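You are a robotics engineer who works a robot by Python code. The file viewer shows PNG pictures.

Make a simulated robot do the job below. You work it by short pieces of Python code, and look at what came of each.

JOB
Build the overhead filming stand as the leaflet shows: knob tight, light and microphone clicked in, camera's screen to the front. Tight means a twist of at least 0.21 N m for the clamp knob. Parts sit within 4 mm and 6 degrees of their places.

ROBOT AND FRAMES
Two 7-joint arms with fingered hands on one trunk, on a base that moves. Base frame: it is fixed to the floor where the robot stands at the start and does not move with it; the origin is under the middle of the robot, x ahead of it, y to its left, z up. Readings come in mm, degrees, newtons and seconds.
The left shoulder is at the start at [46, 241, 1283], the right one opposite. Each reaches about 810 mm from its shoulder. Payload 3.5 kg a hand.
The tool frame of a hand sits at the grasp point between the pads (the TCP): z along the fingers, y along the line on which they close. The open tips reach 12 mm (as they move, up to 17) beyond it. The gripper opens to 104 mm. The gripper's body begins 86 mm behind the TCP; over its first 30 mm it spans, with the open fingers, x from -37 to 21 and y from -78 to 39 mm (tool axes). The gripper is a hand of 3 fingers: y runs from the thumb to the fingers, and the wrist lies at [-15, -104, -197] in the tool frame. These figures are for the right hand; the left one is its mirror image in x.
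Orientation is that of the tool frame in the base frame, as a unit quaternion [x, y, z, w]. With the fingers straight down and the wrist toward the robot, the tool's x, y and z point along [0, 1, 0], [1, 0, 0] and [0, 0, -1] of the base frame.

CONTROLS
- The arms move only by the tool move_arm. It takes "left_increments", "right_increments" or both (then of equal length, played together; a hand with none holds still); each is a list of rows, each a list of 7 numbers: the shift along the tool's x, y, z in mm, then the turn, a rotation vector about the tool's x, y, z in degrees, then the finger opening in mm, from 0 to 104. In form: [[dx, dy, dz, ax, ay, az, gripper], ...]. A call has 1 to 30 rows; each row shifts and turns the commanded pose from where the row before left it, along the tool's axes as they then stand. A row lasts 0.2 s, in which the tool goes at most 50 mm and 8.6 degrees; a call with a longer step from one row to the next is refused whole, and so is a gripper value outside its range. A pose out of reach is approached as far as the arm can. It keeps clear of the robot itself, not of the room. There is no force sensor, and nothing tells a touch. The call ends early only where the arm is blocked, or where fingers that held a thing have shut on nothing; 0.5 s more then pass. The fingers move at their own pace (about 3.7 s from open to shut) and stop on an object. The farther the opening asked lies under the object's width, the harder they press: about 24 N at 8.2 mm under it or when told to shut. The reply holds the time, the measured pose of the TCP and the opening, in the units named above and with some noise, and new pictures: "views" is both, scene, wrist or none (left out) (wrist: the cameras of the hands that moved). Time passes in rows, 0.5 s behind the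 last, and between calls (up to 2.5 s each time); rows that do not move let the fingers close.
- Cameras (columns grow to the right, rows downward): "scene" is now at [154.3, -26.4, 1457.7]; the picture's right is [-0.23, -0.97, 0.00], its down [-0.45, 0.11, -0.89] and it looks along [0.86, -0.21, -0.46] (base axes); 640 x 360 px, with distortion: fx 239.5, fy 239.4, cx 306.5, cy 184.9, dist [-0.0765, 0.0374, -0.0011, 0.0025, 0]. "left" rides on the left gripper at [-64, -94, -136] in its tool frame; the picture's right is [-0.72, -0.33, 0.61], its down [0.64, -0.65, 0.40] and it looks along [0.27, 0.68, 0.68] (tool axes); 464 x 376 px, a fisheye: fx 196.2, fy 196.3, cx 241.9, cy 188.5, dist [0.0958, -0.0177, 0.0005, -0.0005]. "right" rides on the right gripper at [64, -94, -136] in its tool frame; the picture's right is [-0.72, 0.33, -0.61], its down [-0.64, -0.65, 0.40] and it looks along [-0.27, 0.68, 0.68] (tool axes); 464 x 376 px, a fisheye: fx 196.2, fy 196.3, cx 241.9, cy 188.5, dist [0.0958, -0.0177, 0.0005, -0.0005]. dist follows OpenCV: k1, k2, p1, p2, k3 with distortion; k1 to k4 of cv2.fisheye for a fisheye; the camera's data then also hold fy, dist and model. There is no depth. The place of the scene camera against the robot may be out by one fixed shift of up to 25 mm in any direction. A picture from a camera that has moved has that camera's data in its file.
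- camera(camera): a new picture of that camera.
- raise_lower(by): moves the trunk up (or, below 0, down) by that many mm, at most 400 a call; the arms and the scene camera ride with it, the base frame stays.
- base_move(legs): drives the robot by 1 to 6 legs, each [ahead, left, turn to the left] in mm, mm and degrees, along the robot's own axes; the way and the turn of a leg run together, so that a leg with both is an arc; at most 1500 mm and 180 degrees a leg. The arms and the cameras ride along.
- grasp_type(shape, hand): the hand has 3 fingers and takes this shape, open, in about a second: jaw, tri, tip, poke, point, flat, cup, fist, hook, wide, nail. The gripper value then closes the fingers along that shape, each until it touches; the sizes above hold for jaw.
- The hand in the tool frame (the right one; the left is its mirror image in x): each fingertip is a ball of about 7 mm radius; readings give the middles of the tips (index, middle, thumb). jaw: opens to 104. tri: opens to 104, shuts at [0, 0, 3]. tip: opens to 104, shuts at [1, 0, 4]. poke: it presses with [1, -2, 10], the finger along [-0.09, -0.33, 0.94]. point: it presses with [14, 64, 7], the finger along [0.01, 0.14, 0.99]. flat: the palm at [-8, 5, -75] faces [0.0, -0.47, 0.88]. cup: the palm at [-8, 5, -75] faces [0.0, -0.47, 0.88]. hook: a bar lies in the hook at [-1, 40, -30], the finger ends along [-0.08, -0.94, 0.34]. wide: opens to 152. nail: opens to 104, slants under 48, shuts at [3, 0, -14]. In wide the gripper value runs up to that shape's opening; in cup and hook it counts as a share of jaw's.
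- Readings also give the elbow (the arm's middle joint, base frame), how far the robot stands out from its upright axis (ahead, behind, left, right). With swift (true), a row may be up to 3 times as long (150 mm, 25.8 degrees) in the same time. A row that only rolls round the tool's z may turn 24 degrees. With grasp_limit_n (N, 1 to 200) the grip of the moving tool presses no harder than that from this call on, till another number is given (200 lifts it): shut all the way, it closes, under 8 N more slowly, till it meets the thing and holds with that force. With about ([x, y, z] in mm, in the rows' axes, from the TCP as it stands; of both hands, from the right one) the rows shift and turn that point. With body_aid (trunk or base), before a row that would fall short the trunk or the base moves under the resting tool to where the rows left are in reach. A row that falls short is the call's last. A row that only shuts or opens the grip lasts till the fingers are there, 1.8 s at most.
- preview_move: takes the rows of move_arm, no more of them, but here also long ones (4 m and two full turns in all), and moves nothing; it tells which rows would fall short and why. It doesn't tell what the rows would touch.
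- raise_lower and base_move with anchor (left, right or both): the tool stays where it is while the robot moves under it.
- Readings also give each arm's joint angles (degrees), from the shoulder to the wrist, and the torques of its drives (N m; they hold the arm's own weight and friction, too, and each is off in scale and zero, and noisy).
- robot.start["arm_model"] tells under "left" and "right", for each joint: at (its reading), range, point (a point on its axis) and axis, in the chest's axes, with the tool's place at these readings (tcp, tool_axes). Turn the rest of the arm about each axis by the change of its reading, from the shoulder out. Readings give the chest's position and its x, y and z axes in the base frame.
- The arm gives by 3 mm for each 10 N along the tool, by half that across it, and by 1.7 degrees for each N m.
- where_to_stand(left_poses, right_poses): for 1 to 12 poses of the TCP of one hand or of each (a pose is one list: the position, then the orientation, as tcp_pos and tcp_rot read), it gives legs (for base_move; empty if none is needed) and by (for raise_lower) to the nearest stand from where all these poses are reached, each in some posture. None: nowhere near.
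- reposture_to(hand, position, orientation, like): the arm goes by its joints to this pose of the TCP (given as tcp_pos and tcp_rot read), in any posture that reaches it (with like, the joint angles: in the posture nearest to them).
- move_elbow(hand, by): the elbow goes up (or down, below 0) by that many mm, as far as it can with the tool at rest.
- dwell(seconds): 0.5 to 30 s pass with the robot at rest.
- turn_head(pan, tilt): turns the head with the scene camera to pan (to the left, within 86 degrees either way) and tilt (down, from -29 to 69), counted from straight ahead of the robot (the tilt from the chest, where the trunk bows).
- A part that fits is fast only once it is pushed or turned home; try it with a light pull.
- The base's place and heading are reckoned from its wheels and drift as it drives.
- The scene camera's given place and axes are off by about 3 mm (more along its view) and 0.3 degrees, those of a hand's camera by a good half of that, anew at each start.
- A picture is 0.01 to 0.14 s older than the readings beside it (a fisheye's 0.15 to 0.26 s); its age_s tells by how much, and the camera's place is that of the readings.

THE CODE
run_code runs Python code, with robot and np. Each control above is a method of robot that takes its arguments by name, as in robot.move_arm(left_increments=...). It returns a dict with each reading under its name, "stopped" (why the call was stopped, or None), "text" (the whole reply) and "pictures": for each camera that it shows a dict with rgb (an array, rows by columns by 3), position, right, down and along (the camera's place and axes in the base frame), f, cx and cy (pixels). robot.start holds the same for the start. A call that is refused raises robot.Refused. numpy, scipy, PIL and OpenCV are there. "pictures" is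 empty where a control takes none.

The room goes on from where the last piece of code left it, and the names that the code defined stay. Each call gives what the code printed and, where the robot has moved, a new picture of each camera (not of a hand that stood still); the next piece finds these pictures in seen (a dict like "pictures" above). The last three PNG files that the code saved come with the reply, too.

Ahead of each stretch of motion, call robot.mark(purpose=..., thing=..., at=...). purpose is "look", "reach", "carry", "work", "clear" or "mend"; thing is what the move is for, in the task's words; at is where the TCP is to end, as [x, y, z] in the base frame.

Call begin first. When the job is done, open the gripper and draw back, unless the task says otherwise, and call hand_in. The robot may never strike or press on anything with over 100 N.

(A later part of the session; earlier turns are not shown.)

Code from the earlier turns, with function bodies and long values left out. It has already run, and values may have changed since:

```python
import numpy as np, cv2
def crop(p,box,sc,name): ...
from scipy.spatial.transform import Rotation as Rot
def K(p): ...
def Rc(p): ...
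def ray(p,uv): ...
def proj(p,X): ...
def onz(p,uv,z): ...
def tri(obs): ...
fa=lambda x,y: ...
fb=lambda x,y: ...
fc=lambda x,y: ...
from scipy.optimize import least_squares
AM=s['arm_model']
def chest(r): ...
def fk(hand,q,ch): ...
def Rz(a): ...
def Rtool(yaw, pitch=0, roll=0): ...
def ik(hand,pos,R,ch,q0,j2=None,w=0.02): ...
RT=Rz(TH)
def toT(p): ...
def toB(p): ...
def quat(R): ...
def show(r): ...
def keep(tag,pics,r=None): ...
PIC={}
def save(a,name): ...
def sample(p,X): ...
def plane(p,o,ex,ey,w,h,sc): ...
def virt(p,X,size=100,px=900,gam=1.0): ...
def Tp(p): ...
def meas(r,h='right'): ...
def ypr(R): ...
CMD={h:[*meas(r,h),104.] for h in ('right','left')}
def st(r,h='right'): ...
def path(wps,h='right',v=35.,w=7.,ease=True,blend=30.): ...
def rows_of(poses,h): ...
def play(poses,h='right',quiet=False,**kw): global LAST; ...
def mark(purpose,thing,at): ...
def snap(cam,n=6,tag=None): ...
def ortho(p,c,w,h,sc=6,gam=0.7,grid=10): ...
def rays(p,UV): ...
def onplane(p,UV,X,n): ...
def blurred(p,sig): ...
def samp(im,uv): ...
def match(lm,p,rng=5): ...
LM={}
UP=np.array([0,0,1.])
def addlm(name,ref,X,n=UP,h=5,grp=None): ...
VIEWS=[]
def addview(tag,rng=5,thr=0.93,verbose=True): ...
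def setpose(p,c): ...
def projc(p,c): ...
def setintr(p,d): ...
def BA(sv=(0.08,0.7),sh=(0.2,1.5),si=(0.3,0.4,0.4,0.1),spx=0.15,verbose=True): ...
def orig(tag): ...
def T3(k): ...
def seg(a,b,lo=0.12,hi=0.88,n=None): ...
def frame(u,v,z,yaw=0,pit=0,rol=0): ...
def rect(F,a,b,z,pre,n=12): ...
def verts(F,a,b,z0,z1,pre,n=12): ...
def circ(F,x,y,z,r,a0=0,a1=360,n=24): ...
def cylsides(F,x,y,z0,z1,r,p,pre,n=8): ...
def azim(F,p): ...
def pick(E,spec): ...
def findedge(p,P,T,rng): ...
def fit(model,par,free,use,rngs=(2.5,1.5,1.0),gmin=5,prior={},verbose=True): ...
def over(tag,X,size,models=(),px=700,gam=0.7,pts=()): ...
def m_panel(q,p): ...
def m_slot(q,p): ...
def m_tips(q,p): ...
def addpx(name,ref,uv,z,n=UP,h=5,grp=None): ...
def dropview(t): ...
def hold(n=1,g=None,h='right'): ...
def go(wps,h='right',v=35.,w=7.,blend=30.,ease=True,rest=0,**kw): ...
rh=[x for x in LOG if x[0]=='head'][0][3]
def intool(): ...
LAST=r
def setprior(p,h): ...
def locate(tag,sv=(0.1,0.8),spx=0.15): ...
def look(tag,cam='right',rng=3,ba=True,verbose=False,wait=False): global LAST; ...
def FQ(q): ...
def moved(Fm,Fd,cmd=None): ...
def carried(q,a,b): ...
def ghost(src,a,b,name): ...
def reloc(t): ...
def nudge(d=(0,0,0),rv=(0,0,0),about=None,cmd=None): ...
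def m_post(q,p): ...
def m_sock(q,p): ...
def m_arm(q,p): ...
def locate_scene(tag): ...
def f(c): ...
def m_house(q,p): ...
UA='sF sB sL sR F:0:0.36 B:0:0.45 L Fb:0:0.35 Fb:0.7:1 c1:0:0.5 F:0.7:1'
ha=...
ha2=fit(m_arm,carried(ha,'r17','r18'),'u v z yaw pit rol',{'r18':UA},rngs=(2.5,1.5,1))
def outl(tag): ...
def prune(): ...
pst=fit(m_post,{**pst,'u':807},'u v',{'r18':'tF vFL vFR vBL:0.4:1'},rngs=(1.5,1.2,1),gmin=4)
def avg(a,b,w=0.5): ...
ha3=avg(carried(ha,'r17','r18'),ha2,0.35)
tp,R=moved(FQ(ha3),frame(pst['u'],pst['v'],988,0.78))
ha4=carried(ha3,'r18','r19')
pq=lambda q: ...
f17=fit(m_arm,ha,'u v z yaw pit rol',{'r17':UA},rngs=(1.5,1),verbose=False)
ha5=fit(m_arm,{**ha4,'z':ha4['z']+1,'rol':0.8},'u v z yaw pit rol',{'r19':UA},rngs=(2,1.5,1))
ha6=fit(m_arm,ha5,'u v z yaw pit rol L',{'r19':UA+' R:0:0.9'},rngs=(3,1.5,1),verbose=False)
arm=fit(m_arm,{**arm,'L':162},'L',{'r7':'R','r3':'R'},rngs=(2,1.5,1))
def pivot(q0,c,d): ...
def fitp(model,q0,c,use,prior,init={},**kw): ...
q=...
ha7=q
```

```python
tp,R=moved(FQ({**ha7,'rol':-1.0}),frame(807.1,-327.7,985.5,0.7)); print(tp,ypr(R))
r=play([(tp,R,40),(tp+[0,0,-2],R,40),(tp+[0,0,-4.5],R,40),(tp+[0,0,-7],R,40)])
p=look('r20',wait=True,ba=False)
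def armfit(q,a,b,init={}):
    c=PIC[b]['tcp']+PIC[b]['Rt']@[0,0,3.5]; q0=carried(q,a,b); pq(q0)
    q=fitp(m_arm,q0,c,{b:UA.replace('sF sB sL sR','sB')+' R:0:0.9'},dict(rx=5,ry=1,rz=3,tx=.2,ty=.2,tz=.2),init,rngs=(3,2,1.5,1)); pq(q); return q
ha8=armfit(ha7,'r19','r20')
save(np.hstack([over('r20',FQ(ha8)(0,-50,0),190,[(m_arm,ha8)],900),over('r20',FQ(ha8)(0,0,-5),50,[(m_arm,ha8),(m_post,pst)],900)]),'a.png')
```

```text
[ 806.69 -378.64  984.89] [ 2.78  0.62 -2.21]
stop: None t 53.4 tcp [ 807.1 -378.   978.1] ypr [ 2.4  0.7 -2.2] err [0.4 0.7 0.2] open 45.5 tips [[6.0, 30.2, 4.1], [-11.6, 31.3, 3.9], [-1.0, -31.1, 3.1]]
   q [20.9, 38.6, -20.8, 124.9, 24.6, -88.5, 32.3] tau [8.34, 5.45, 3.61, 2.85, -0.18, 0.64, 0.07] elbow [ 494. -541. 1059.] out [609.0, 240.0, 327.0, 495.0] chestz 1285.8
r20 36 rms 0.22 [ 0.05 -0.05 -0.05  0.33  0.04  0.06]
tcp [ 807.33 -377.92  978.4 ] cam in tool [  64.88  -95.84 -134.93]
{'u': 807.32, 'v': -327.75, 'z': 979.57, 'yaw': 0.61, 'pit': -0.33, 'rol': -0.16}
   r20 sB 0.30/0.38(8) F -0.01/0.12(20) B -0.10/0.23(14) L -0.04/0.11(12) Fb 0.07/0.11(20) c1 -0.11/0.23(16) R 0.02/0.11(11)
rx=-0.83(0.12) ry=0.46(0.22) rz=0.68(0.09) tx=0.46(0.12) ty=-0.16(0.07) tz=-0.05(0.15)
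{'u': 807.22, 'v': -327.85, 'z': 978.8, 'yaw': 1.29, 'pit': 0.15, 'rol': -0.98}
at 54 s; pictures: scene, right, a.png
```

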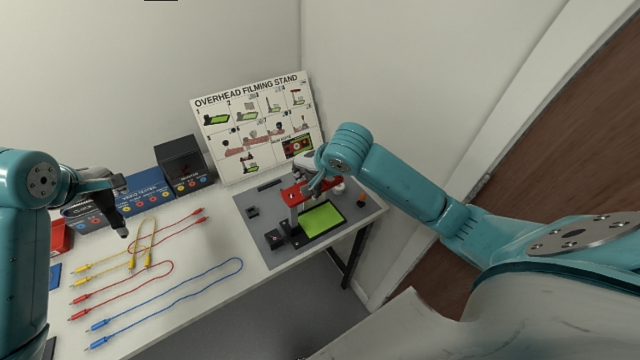

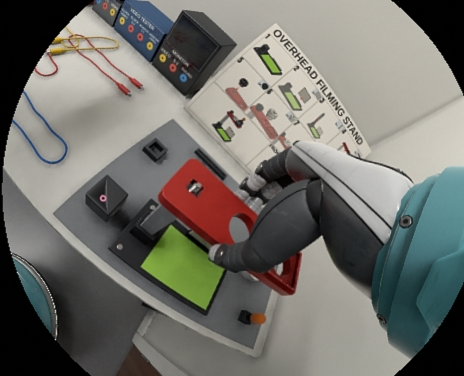

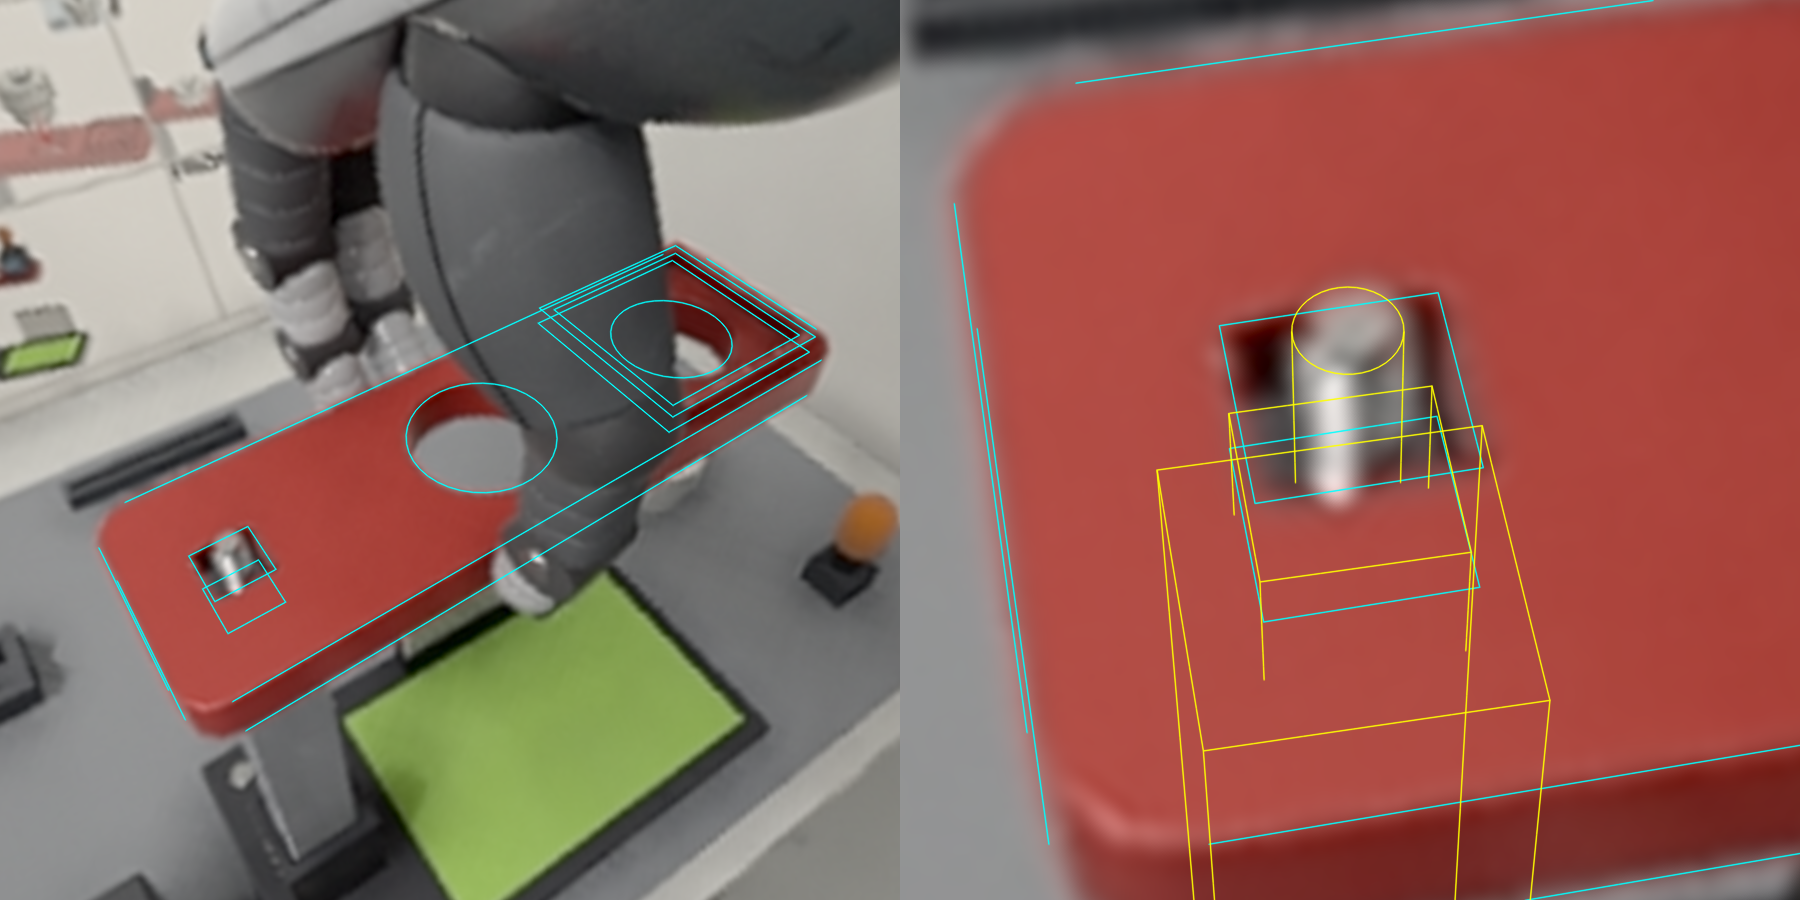

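```python
tp,R=nudge((0,0,-6.8))
r=go([(tp,R,None)],v=2.5)
p=look('r21',wait=True,ba=False)
ha9=armfit(ha8,'r20','r21')
save(np.hstack([over('r21',FQ(ha9)(0,-50,0),190,[(m_arm,ha9)],900),over('r21',FQ(ha9)(0,0,-5),50,[(m_arm,ha9),(m_post,pst)],900)]),'a.png')
print(LM['kn']['X'])
save(np.vstack([np.hstack([over(t,LM['kn']['X'],50,[],450,0.5) for t in ts]) for ts in (('r2','r5','r7'),('r16','r11','r1'))]),'b.png')
```

```text
stop: None t 54.9 tcp [ 806.3 -378.8  972.1] ypr [ 2.6  0.8 -2.3] err [-0.4 -0.1  1. ] open 45.1 tips [[5.9, 30.6, 4.0], [-11.6, 31.3, 3.9], [-1.0, -31.1, 3.1]]
   q [20.2, 38.6, -21.0, 124.4, 24.0, -87.3, 32.2] tau [8.01, 6.19, 3.5, 2.57, -0.21, 0.49, -0.01] elbow [ 494. -540. 1054.] out [609.0, 240.0, 327.0, 495.0] chestz 1285.8
r21 36 rms 0.34 [ 0.    0.01  0.09  0.74 -0.41  0.03]
tcp [ 806.33 -378.76  971.6 ] cam in tool [  65.2   -94.7  -135.38]
{'u': 807.4, 'v': -328.44, 'z': 972.57, 'yaw': 1.27, 'pit': 0.07, 'rol': -0.95}
   r21 sB 0.07/0.40(8) F -0.04/0.11(20) B -0.09/0.15(14) L -0.05/0.08(12) Fb 0.09/0.16(20) c1 -0.09/0.31(18) R 0.01/0.14(11)
rx=1.05(0.12) ry=-0.17(0.21) rz=0.44(0.09) tx=0.02(0.12) ty=-0.41(0.07) tz=-0.30(0.16)
{'u': 807.03, 'v': -328.93, 'z': 973.2, 'yaw': 1.71, 'pit': -0.13, 'rol': 0.09}
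[ 972.83 -544.27  813.96]
at 55 s; pictures: scene, right, a.png, b.png
```

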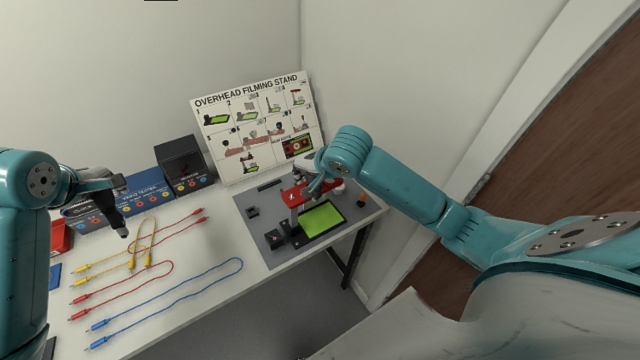

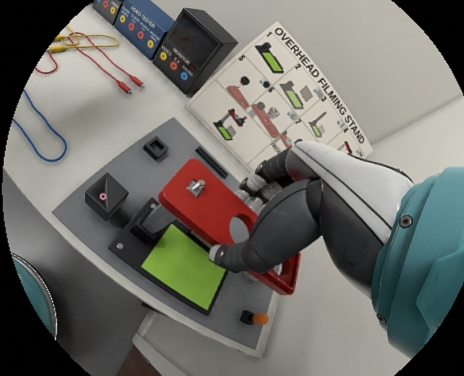

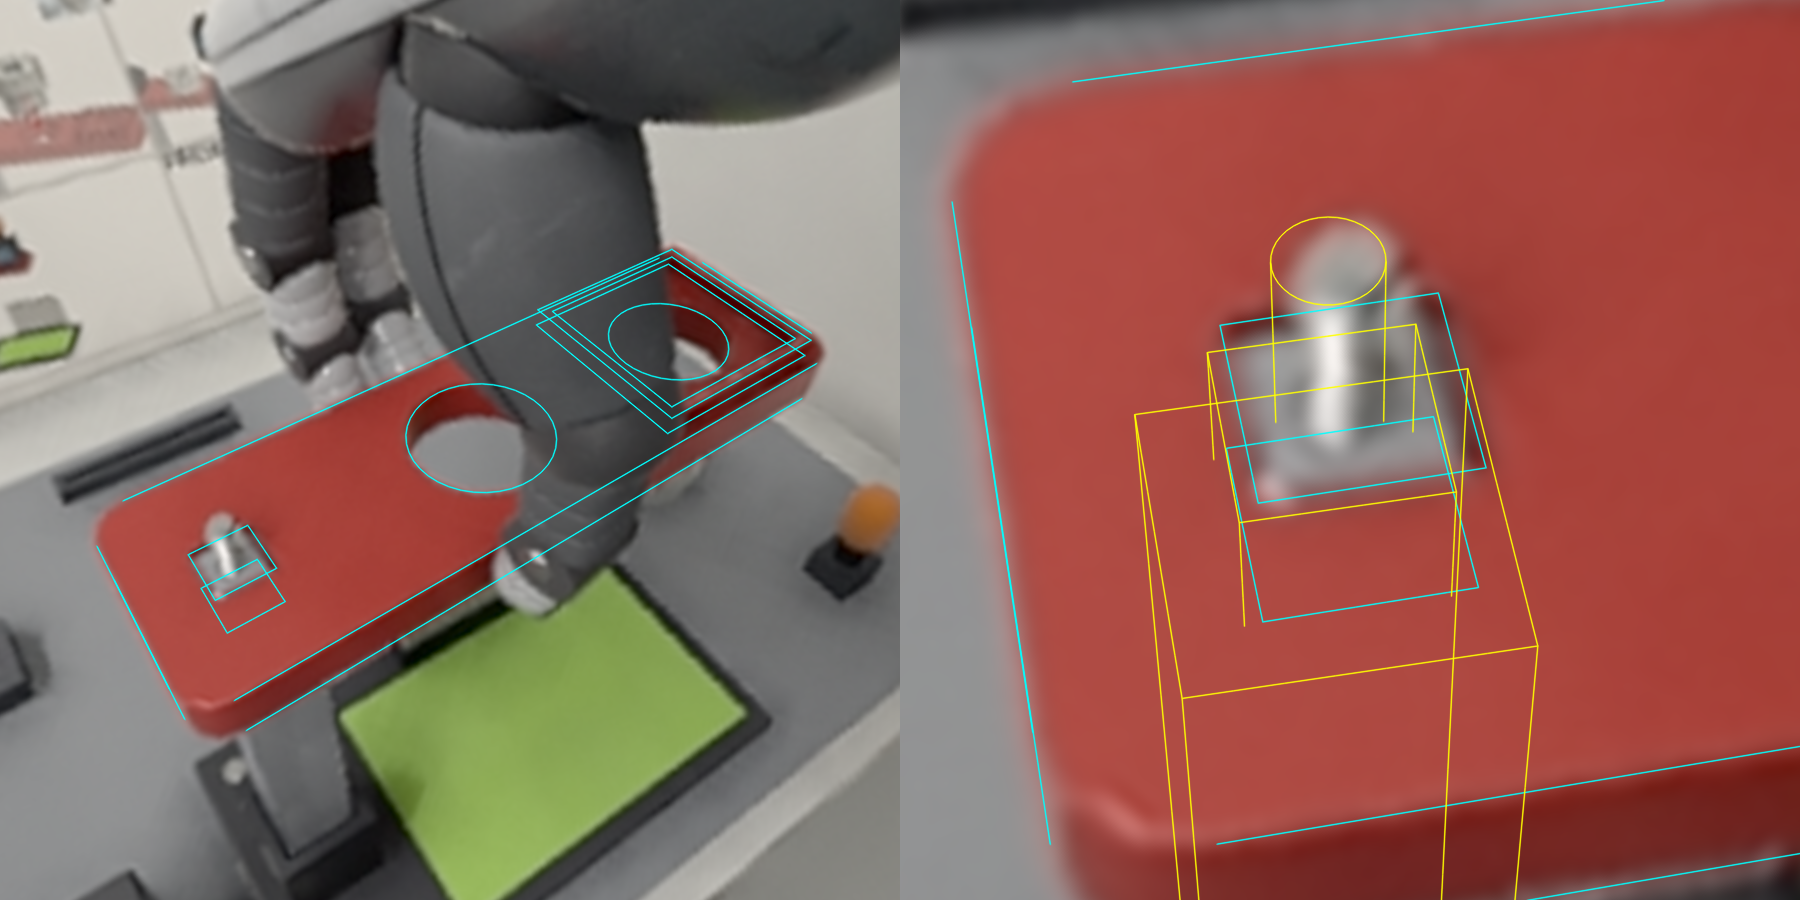

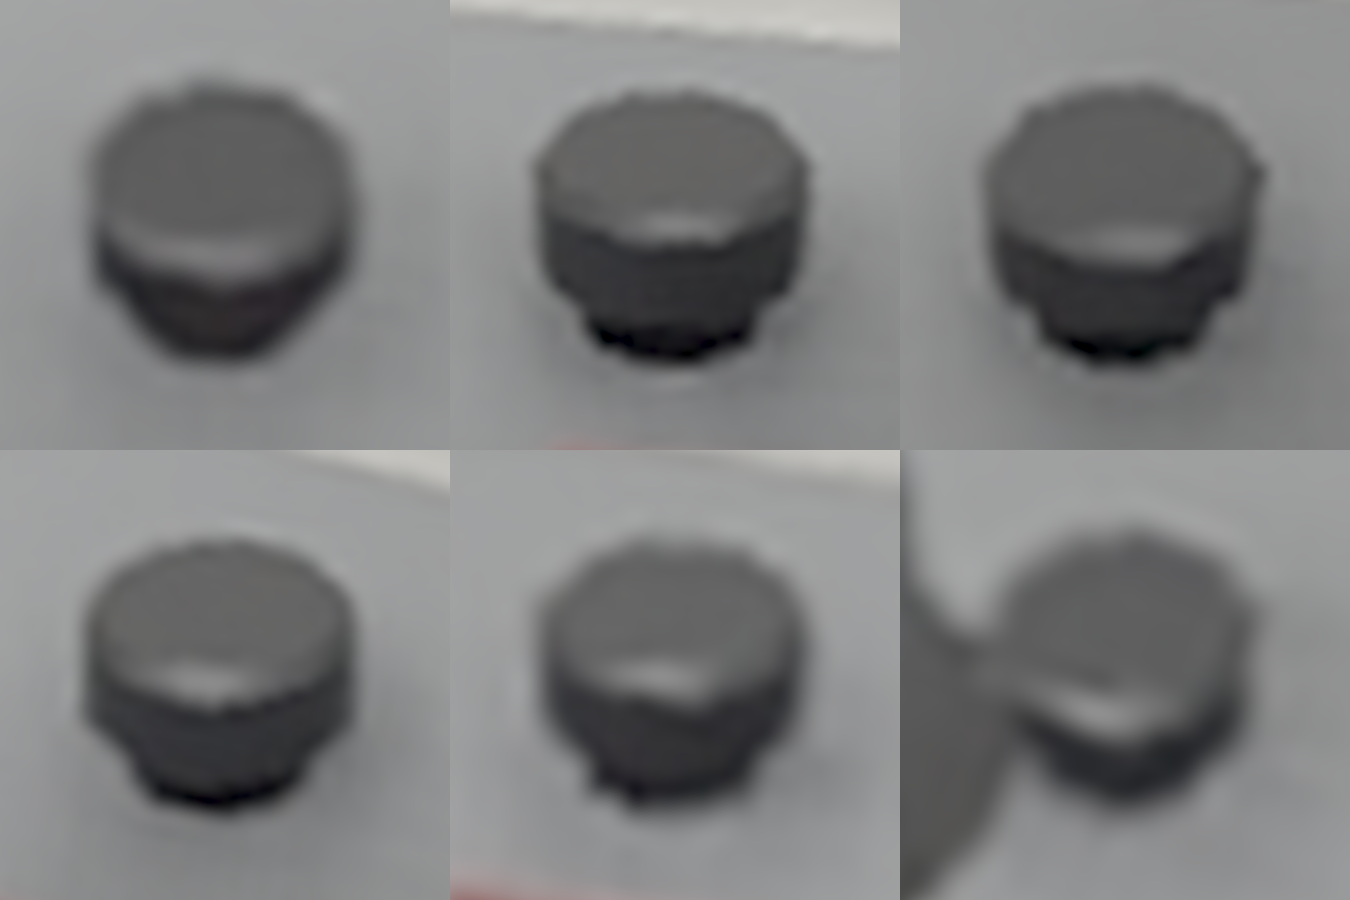

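```python
def m_knob(q,p):
    F=FQ(q); az=azim(F,p)
    return {'top':circ(F,0,0,-q['e'],q['R'],az+100,az+260,16),'hb':circ(F,0,0,-q['h'],q['R'],az-85,az+85,18),'nb':circ(F,0,0,-q['H'],q['r'],az-80,az+80,16),**cylsides(F,0,0,-q['e'],-q['h'],q['R'],p,'h',6),**cylsides(F,0,0,-q['h'],-q['H'],q['r'],p,'n',6)}
kn=dict(u=973,v=-544.5,z=822,pit=0,rol=0,R=15,e=1,h=12,H=20.6,r=10)
UK='top nb hL hR hb:0:0.15 hb:0.87:1'
kn=fit(m_knob,kn,'u v z R h H r',{t:UK for t in ('r2','r5','r7','r16','r11','r3')},rngs=(1.5,1,1))
save(np.hstack([over(t,LM['kn']['X'],50,[(m_knob,kn)],450,0.5) for t in ('r2','r5','r16')]),'b.png')
def swivel(P):
    S,E,W=P[1],P[3],P[5]; a=(W-S)/np.linalg.norm(W-S); e=E-S-a*((E-S)@a); d=-UP+a*a[2]; d/=np.linalg.norm(d); return np.degrees(np.arctan2(e@np.cross(d,a),e@d))
def ik2(pos,R,ch,q0,sw):
    def f(q):
        t,Rt,P=fk('right',q,ch); return np.r_[t-pos,200*Rot.from_matrix(Rt@R.T).as_rotvec(),swivel(P)-sw]
    r=least_squares(f,q0); return r.x,np.linalg.norm(r.fun)
def chT(r,d=(0,0,0)):
    c,A=chest(r); return toT(c)+d,RT.T@A
qn=np.array(LAST['right_joint angles']); print('swivel now',swivel(fk('right',qn,chT(LAST))[2]))
for a in np.linspace(0,1,6):
    q,e=ik2(CMD['right'][0]*(1-a)+a*np.array([973,-543,820]),Rtool(-15*a),chT(LAST),qn,42); print(a,q.round(),round(e),fk('right',q,chT(LAST))[2][3].round())
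for dz in (0,80):
    q=qn
    for yaw in range(-90,151,30):
        ch=chT(LAST,(0,100,dz)); q,e=ik2(np.array([807,-328,995]),Rtool(yaw),ch,q,42); print(dz,yaw,q.round(),round(e),fk('right',q,ch)[2][3].round())
```

```text
r2 top 0.14/0.11(16) nb 0.05/0.11(16) hL 0.25/0.05(6) hR 0.13/0.07(6) hb 0.16/0.08(6)
   r5 top -0.05/0.33(16) nb -0.06/0.12(16) hL -0.01/0.07(6) hR 0.05/0.13(6) hb 0.04/0.13(6)
   r7 top 0.03/0.27(16) nb -0.03/0.09(16) hL -0.15/0.10(6) hR 0.13/0.21(6) hb 0.03/0.13(6)
   r16 top 0.05/0.24(16) nb 0.06/0.09(16) hL -0.10/0.12(6) hR 0.08/0.07(6) hb -0.21/0.11(6)
   r11 top 0.07/0.24(16) nb 0.09/0.07(16) hL 0.10/0.00(6) hR 0.05/0.08(6) hb 0.13/0.08(6)
   r3 top 0.06/0.29(16) nb -0.10/0.11(16) hL -0.28/0.11(6) hR 0.25/0.16(6) hb 0.01/0.16(6)
u=973.04(0.10) v=-543.38(0.28) z=823.56(0.22) R=15.11(0.06) h=12.15(0.31) H=21.16(0.23) r=10.32(0.17)
swivel now 44.8272337910786
0.0 [ 19.  36. -19. 124.  24. -88.  33.] 0 [ 490. -533. 1052.]
0.2 [ 20.  36. -17. 113.  23. -80.  29.] 0 [ 492. -531. 1051.]
0.4 [ 23.  34. -17. 100.  23. -73.  26.] 0 [ 505. -526. 1052.]
0.6000000000000001 [ 27.  33. -18.  85.  23. -64.  24.] 0 [ 525. -519. 1058.]
0.8 [ 35.  31. -21.  67.  24. -55.  20.] 0 [ 555. -508. 1070.]
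1.0 [ 47.  26. -26.  40.  29. -41.  14.] 0 [ 604. -486. 1098.]
0 -90 [  43.   27.  -36.  104.    7. -137.  108.] 0 [ 590. -384. 1083.]
0 -60 [  34.   32.  -30.  117.    5. -123.   82.] 0 [ 552. -409. 1068.]
0 -30 [  24.   36.  -20.  124.   13. -105.   56.] 0 [ 509. -433. 1060.]
0 0 [ 17.  39.  -8. 123.  31. -89.  26.] 0 [ 480. -450. 1061.]
0 30 [ 18.  41.  -2. 115.  54. -83.  -9.] 0 [ 481. -459. 1070.]
0 60 [ 27.  42.  -6. 101.  73. -89. -41.] 0 [ 511. -462. 1086.]
0 90 [  39.   40.  -15.   86.   83. -102.  -70.] 0 [ 556. -451. 1107.]
0 120 [  51.   35.  -24.   72.   82. -117.  -97.] 0 [ 600. -427. 1129.]
0 150 [  58.   29.  -31.   63.   73. -130. -125.] 0 [ 631. -397. 1143.]
80 -90 [  36.   26.  -38.   96.    4. -125.  112.] 0 [ 565. -378. 1138.]
80 -60 [  26.   31.  -32.  109.   -0. -110.   86.] 0 [ 520. -402. 1125.]
80 -30 [ 15.  34. -22. 116.   6. -91.  57.] 0 [ 474. -423. 1119.]
80 0 [  9.  36. -10. 116.  24. -75.  23.] 0 [ 448. -433. 1120.]
80 30 [ 11.  37.  -4. 107.  49. -73. -16.] 0 [ 456. -440. 1127.]
80 60 [ 20.  38.  -7.  94.  68. -82. -51.] 0 [ 493. -444. 1141.]
80 90 [ 33.  36. -15.  78.  77. -96. -80.] 0 [ 544. -435. 1162.]
80 120 [  46.   32.  -24.   63.   75. -110. -108.] 0 [ 592. -411. 1185.]
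80 150 [  53.   26.  -31.   53.   64. -122. -136.] 0 [ 625. -380. 1201.]
at 55 s; pictures: b.png
```

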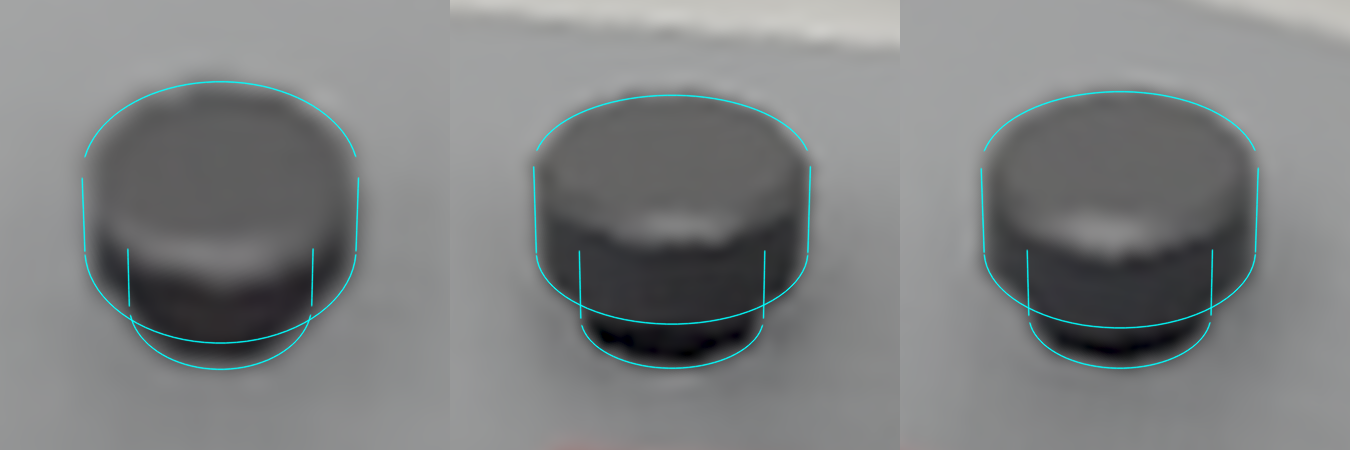

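```python
mark('clear','red arm',[815,-382,1005])
tp,R=nudge((0,0,0.3))
r=play([(tp,R,54),(tp,R,72)],quiet=True)
r=go([(tp+[0,0,22],None,72),(tp+[22,-18,32],Rtool(0,2),66)],v=16,blend=8)
p=look('r22',wait=True)
UF='F:0:0.45 B:0:0.45 L Fb:0:0.45 c1:0.1:0.6'
save(np.hstack([over('r22',FQ(ha9)(0,-50,0),190,[(m_arm,ha9),(m_post,pst)],1000)]),'a.png')
```

```text
stop: None t 58.4 tcp [ 828.7 -398.3 1003.2] ypr [-0.3  2.2  0.2] err [ 0.  -1.7 -0.2] open 66.6 tips [[6.2, 39.9, 4.5], [-10.9, 39.7, 4.7], [0.5, -41.1, 2.6]]
   q [24.2, 39.2, -16.9, 122.1, 28.5, -88.7, 31.8] tau [9.27, 5.99, 3.35, 2.27, -0.08, 0.61, 0.05] elbow [ 509. -543. 1068.] out [609.0, 240.0, 327.0, 500.0] chestz 1285.8
HE [-0.18  0.24 -0.02 -0.73  0.57  0.29] [0.1  0.1  0.09 1.16 1.13 1.14] [-0.18 -0.08 -0.09  0.04 -0.16 -0.74] intr {'r': array([-0.  , -0.17,  0.01,  0.01]), 'l': array([-0.03,  0.04, -0.11, -0.05])} cost 95.4
r22 35 rms 0.15 [-0.04 -0.    0.11  0.3   0.58 -0.34]
tcp [ 828.72 -397.93 1003.1 ] cam in tool [  65.86  -95.54 -135.36]
at 59 s; pictures: scene, right, a.png
```

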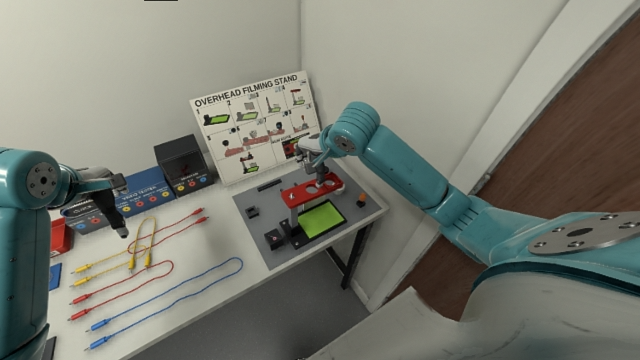

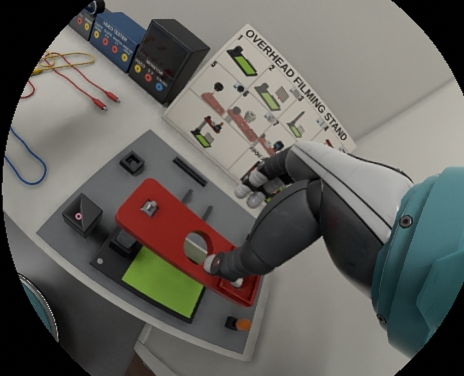

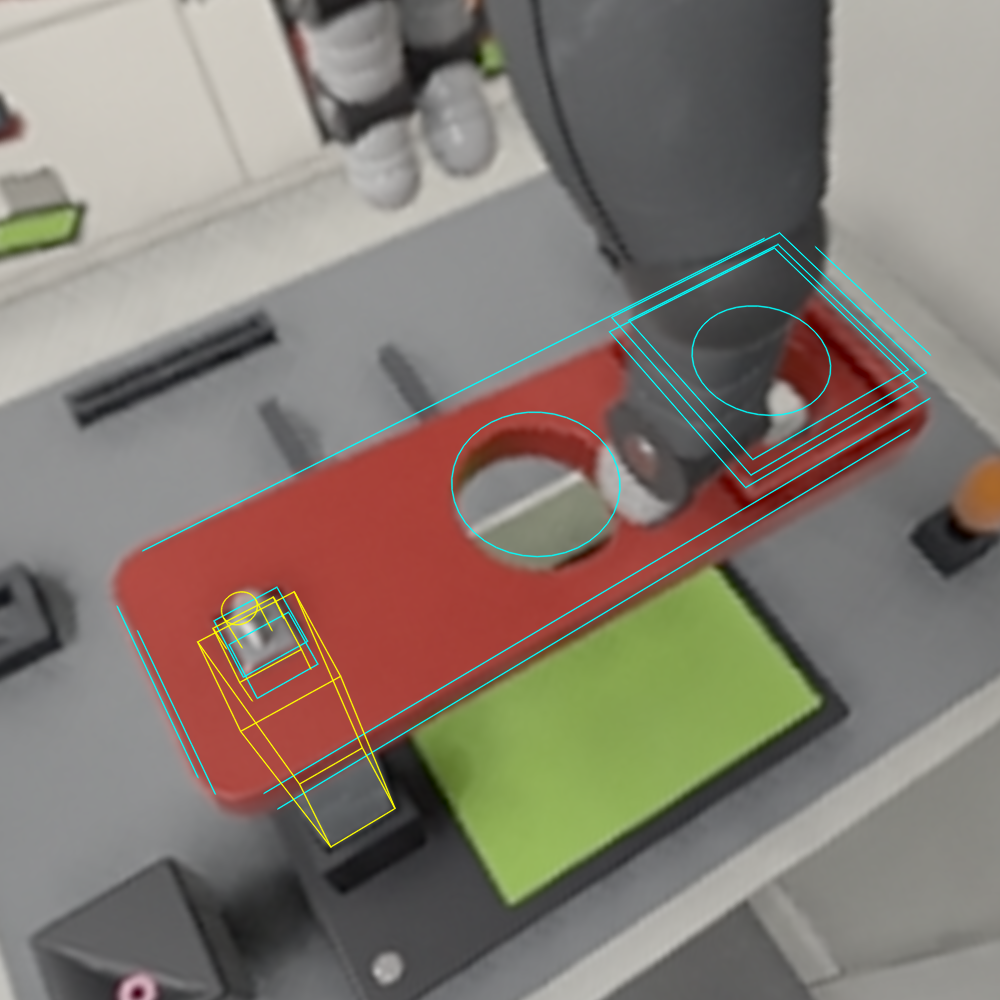

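```python
prune()
fa1=fit(m_arm,{**ha9,'yaw':0,'rol':2.0},'u v z yaw pit rol',{'r22':'F:0:0.6 B:0:0.6 L Fb c1:0:0.6 sB'},rngs=(3,2,1.5,1))
g=np.array([973.3,-542.3,819.3])
mark('reach','clamp knob',g)
r=go([([950,-500,950],Rtool(0,2),54),(g+[0,0,75],None,54),(g+[0,0,28],None,54)],v=35,blend=20)
p=look('r23',wait=True)
kn=fit(m_knob,kn,'u v z',{**{t:UK for t in ('r2','r5','r7','r16','r11','r3')}},rngs=(1.5,1,1),verbose=False); pq(kn)
save(np.hstack([over('r23',g+[0,0,10],110,[(m_knob,kn),(m_tips,0)],900)]),'a.png')
```

```text
pruned r22 lg2 [1.0, -0.6]
   r22 F -0.02/0.10(18) B -0.05/0.15(18) L -0.01/0.10(12) Fb -0.01/0.11(30) c1 -0.09/0.25(21) sB 0.17/0.42(5)
u=807.13(0.18) v=-329.14(0.09) z=973.07(0.44) yaw=0.74(0.21) pit=-0.83(0.29) rol=4.48(0.59)
stop: None t 61.3 tcp [ 971.7 -543.1  848.8] ypr [-0.2  2.2  0.1] err [-1.6 -0.8  1.5] open 54.1 tips [[5.9, 34.0, 3.4], [-11.4, 33.9, 4.4], [0.0, -35.4, 2.6]]
   q [44.2, 29.6, -19.3, 46.4, 42.1, -45.0, -11.1] tau [12.99, 7.24, 2.43, 3.4, 0.19, 0.57, 0.11] elbow [ 591. -503. 1097.] out [686.0, 240.0, 327.0, 476.0] chestz 1285.8
HE [-0.19  0.25 -0.01 -0.66  0.56  0.36] [0.09 0.1  0.08 1.16 1.13 1.14] [-0.16 -0.09 -0.09 -0.01 -0.18 -0.79] intr {'r': array([-0.04, -0.2 ,  0.01,  0.01]), 'l': array([-0.03,  0.04, -0.09, -0.05])} cost 92.3
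r23 11 rms 0.08 [ 0.05  0.01  0.05 -0.71 -0.46  0.06]
tcp [ 971.77 -543.05  848.5 ] cam in tool [  66.25  -94.01 -134.65]
{'u': 972.98, 'v': -543.69, 'z': 823.54, 'pit': 0.0, 'rol': 0.0}
at 62 s; pictures: scene, right, a.png
```

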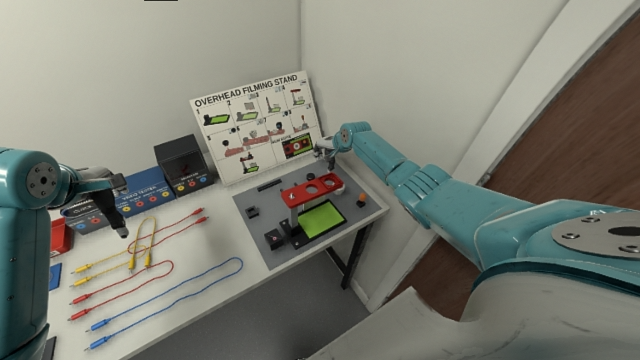

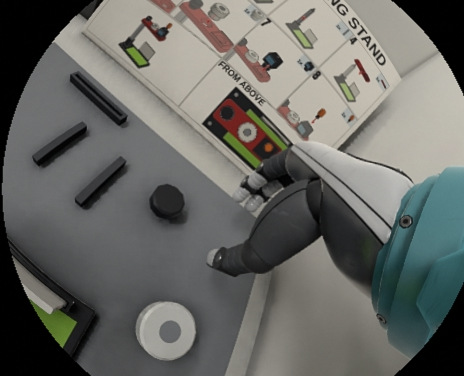

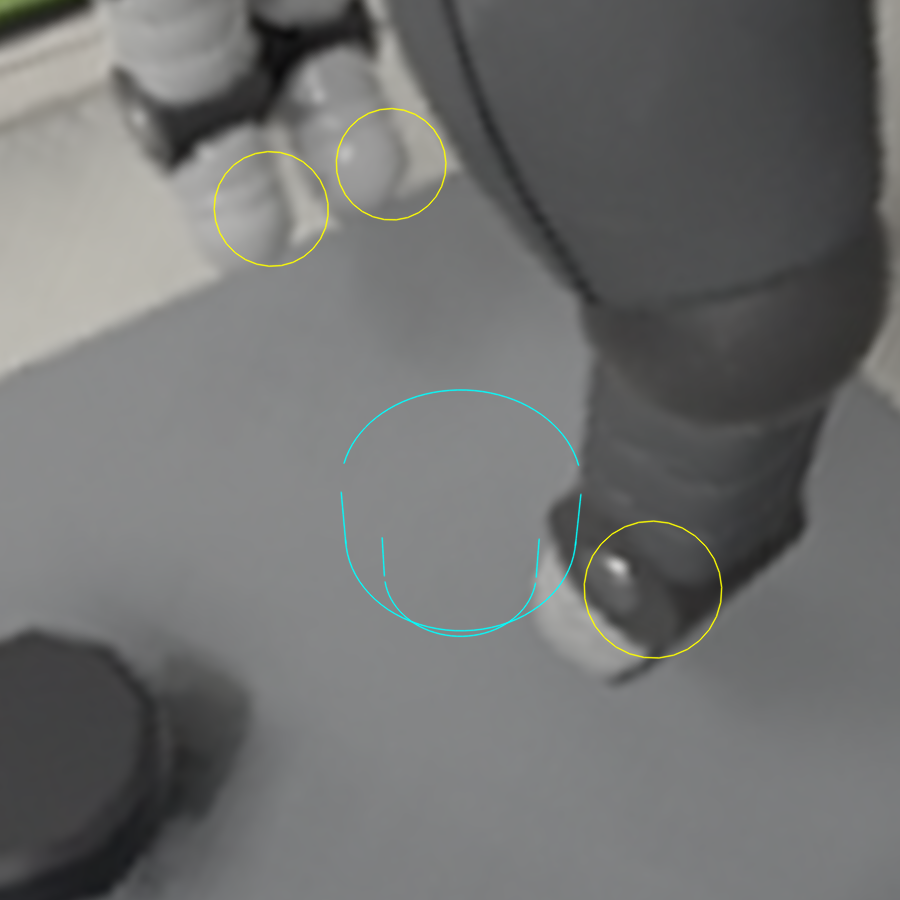

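```python
k2=onz(PIC['r23'],(168.5,199.5),823.5); print(k2)
kn2=fit(m_knob,{**kn,'u':k2[0],'v':k2[1]},'u v',{'r23':'top hL hR hb:0:0.25 hb:0.75:1'},rngs=(3,2,1))
ts=['r17','r18','r19','r21','r22','r23']
save(np.vstack([np.hstack([over(t,[970,-515,815],160,[(m_knob,kn),(m_knob,kn2)],500) for t in ts[i:i+3]]) for i in (0,3)]),'a.png')
a=snap('scene',8,'s4'); locate_scene('s4')
save(np.hstack([over(t,[880,-420,830],420,[(m_knob,kn),(m_knob,kn2)],900) for t in ('s1','s4')]),'b.png')
Lf=np.array([l['X'] for l in LM.values() if l['grp']=='leaf']); c0=Lf.mean(0); nl=np.linalg.svd(Lf-c0)[2][2]; ex=np.cross(nl,UP); ex/=np.linalg.norm(ex); ex*=-np.sign(ex[1]); ey=np.cross(nl,ex); ey*=-np.sign(ey[2])
O=LM['lf0']['X']-45*ex-37*ey
save(plane(PIC['r23'],O+100*ex+100*ey,ex,ey,340,230,4.5),'c.png')
```

```text
[ 967.38 -482.36  823.5 ]
   r23 top -0.08/0.22(16) hL 0.06/0.05(6) hR -0.21/0.34(6) hb -0.25/0.25(9)
u=968.57(0.13) v=-482.06(0.07)
at 62 s; pictures: a.png, b.png, c.png
```

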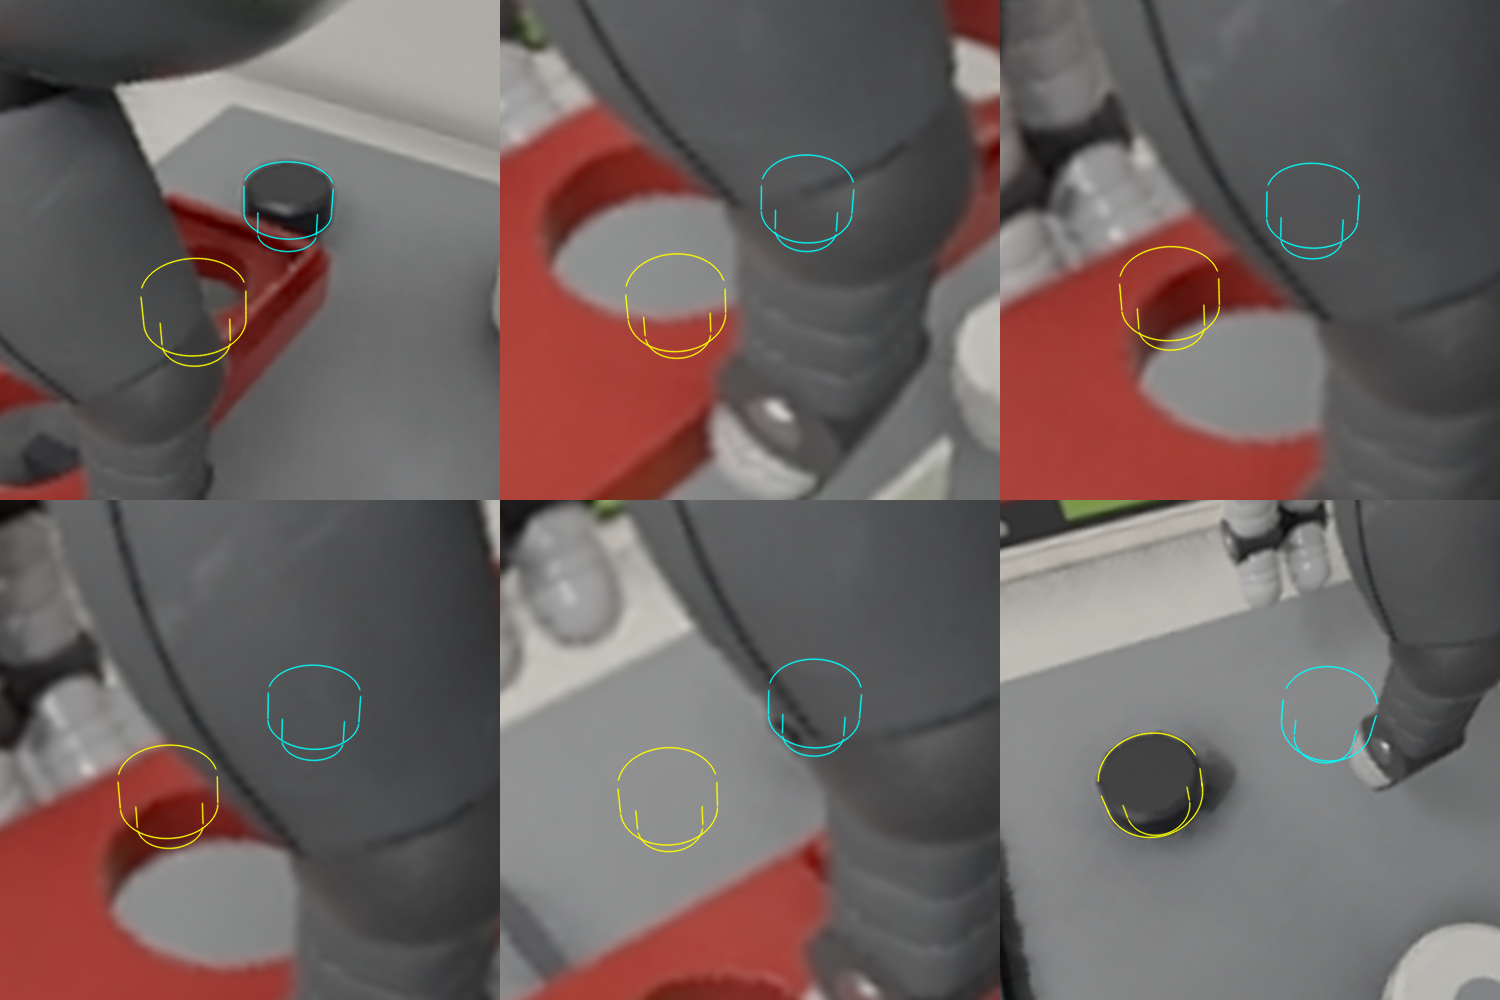

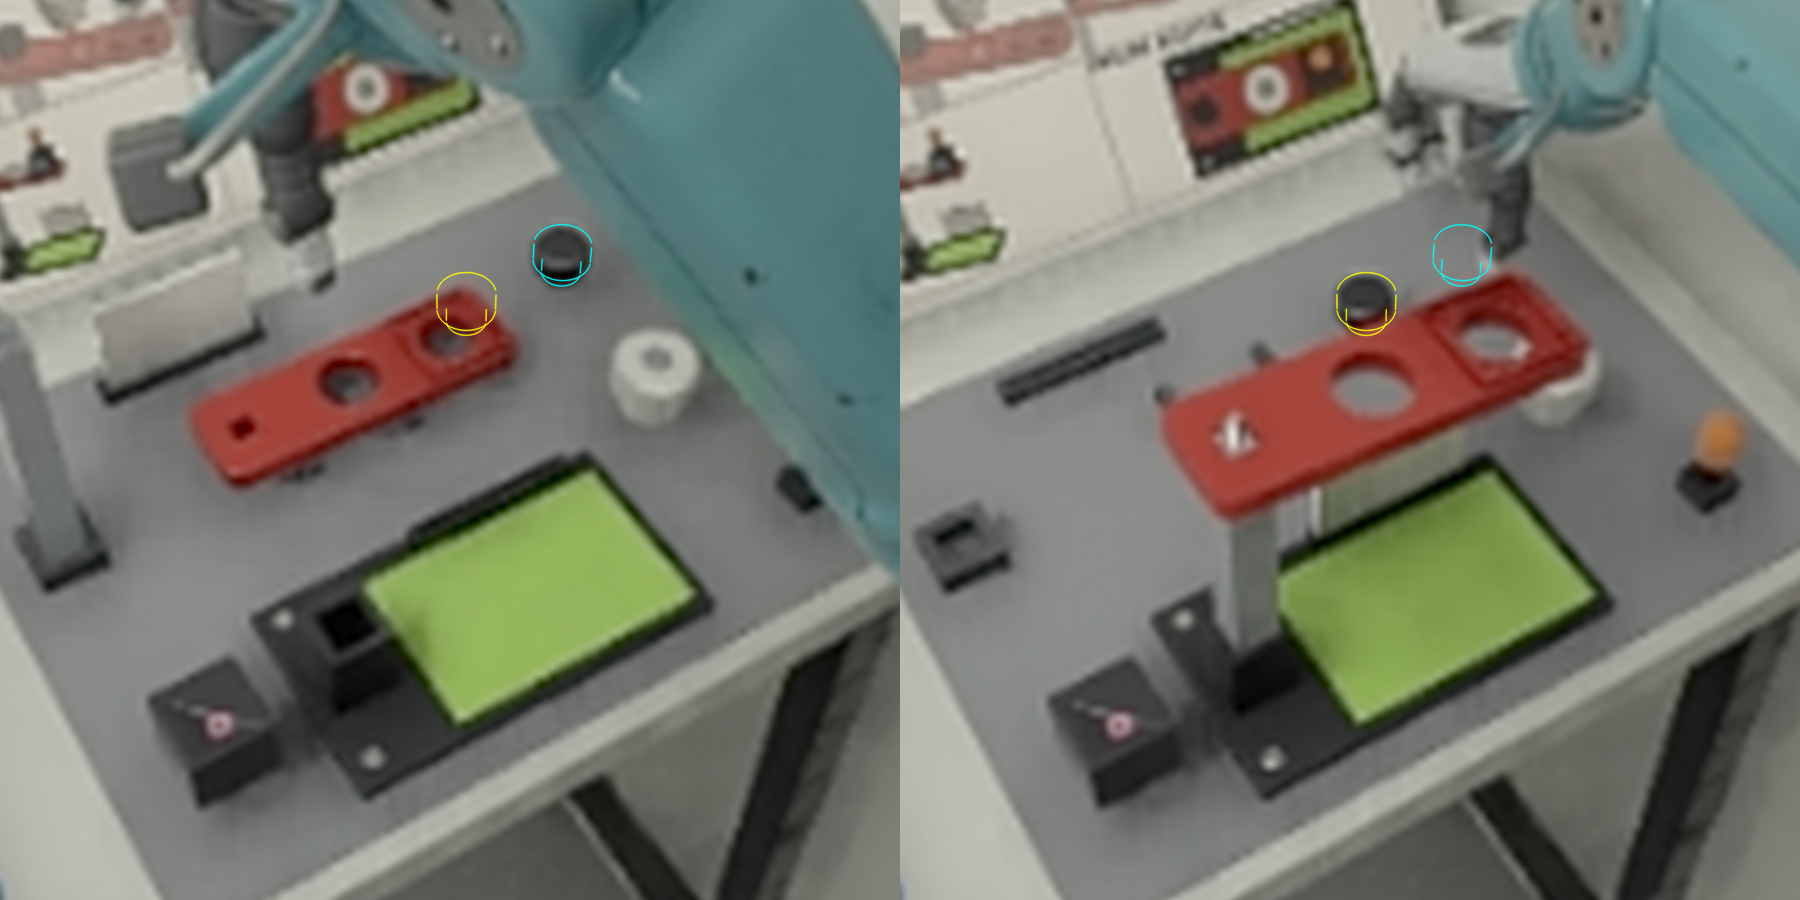

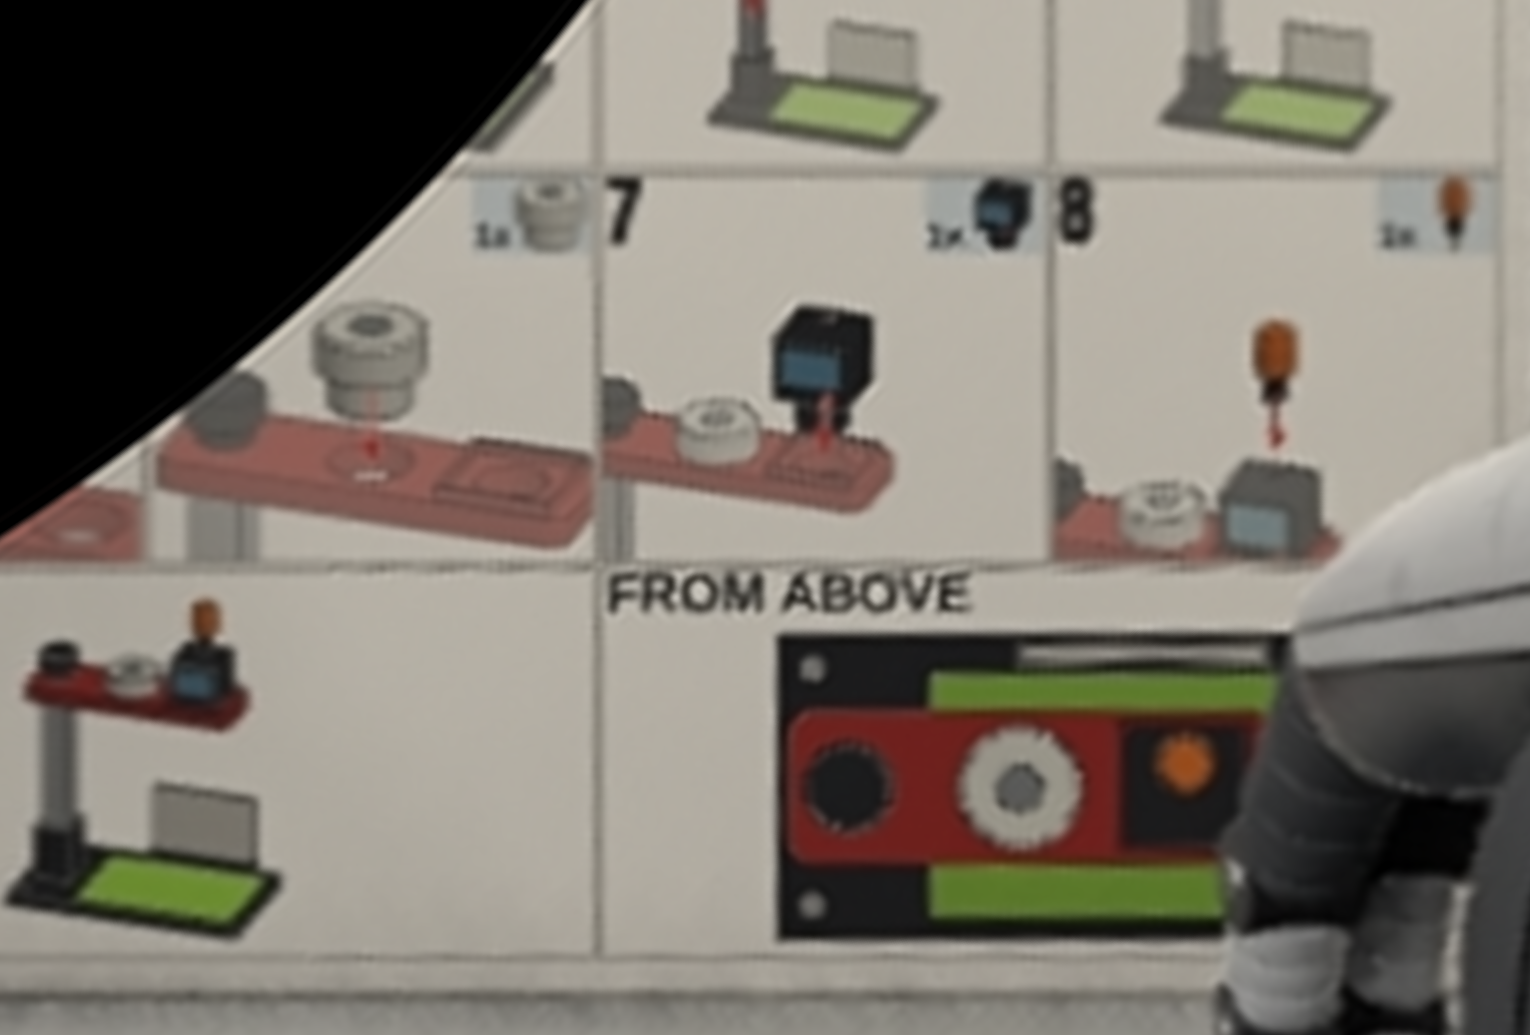

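```python
LM['kn']['live']=False
def axes(q,ch,hand='right'):
    m=AM[hand]; R=np.eye(3); out=[]
    for i in range(7):
        a=np.array(m['axis'][i]); a=a/np.linalg.norm(a); out.append(ch[1]@R@a); R=R@Rot.from_rotvec(a*np.radians(q[i]-m['at'][i])).as_matrix()
    return out
def ring(c,a,r,n=25):
    b=np.cross(a,[.3,.2,.9]); b/=np.linalg.norm(b); d=np.cross(a,b); return np.array([c+r*(b*np.cos(t)+d*np.sin(t)) for t in np.linspace(0,2*np.pi,n)])
def body(q,ch,Rd=38,hw=36,Rf=38):
    t,R,P=fk('right',q,ch); A=axes(q,ch); f=(P[4]-P[5])/np.linalg.norm(P[4]-P[5]); h=(P[6]-P[5])/np.linalg.norm(P[6]-P[5])
    return [ring(P[5]+x*A[5],A[5],Rd) for x in (-hw,0,hw)]+[ring(P[5]+x*f,f,Rf) for x in (45,70,100,140,180)]+[ring(P[5]+x*h,h,36) for x in (45,65)]
m_body=lambda b,p:{i:(0,0,x) for i,x in enumerate(b)}
def bodyr(r): return body(np.array(r['right_joint angles']),chT(r))
save(np.hstack([over(t,bodyr(rr)[1].mean(0),260,[(m_body,bodyr(rr))],600) for t,rr in (('s1',rh),('s3',PIC['s3']['r']),('s4',PIC['s4']['r']))]),'a.png')
def boxdist(P,lo,hi): return np.linalg.norm(np.maximum(0,np.maximum(np.array(lo)-P,P-np.array(hi))),axis=1).min()
qn=np.array(LAST['right_joint angles']); sw=swivel(fk('right',qn,chT(LAST))[2]); print('swivel',sw)
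for yaw in (0,10,20,30):
    q,e=ik2(np.array([968.6,-481,819.3]),Rtool(yaw,2),chT(LAST),qn,sw); print(yaw,q.round(),round(e),[round(boxdist(b,[781,-473,950],[835,-309,972])) for b in body(q,chT(LAST))])
```

```text
swivel 39.211425711277634
0 [ 41.  25. -23.  51.  34. -43.   0.] 0 [9, 25, 60, 16, 19, 36, 73, 112, 27, 40]
10 [ 43.  26. -23.  45.  47. -42. -20.] 0 [20, 35, 68, 25, 28, 38, 71, 109, 35, 45]
20 [ 47.  25. -23.  36.  60. -44. -41.] 0 [38, 47, 75, 37, 39, 44, 69, 104, 46, 53]
30 [ 59.  22. -27.  13.  77. -46. -69.] 0 [66, 60, 73, 49, 51, 56, 73, 104, 58, 64]
at 62 s; pictures: a.png
```

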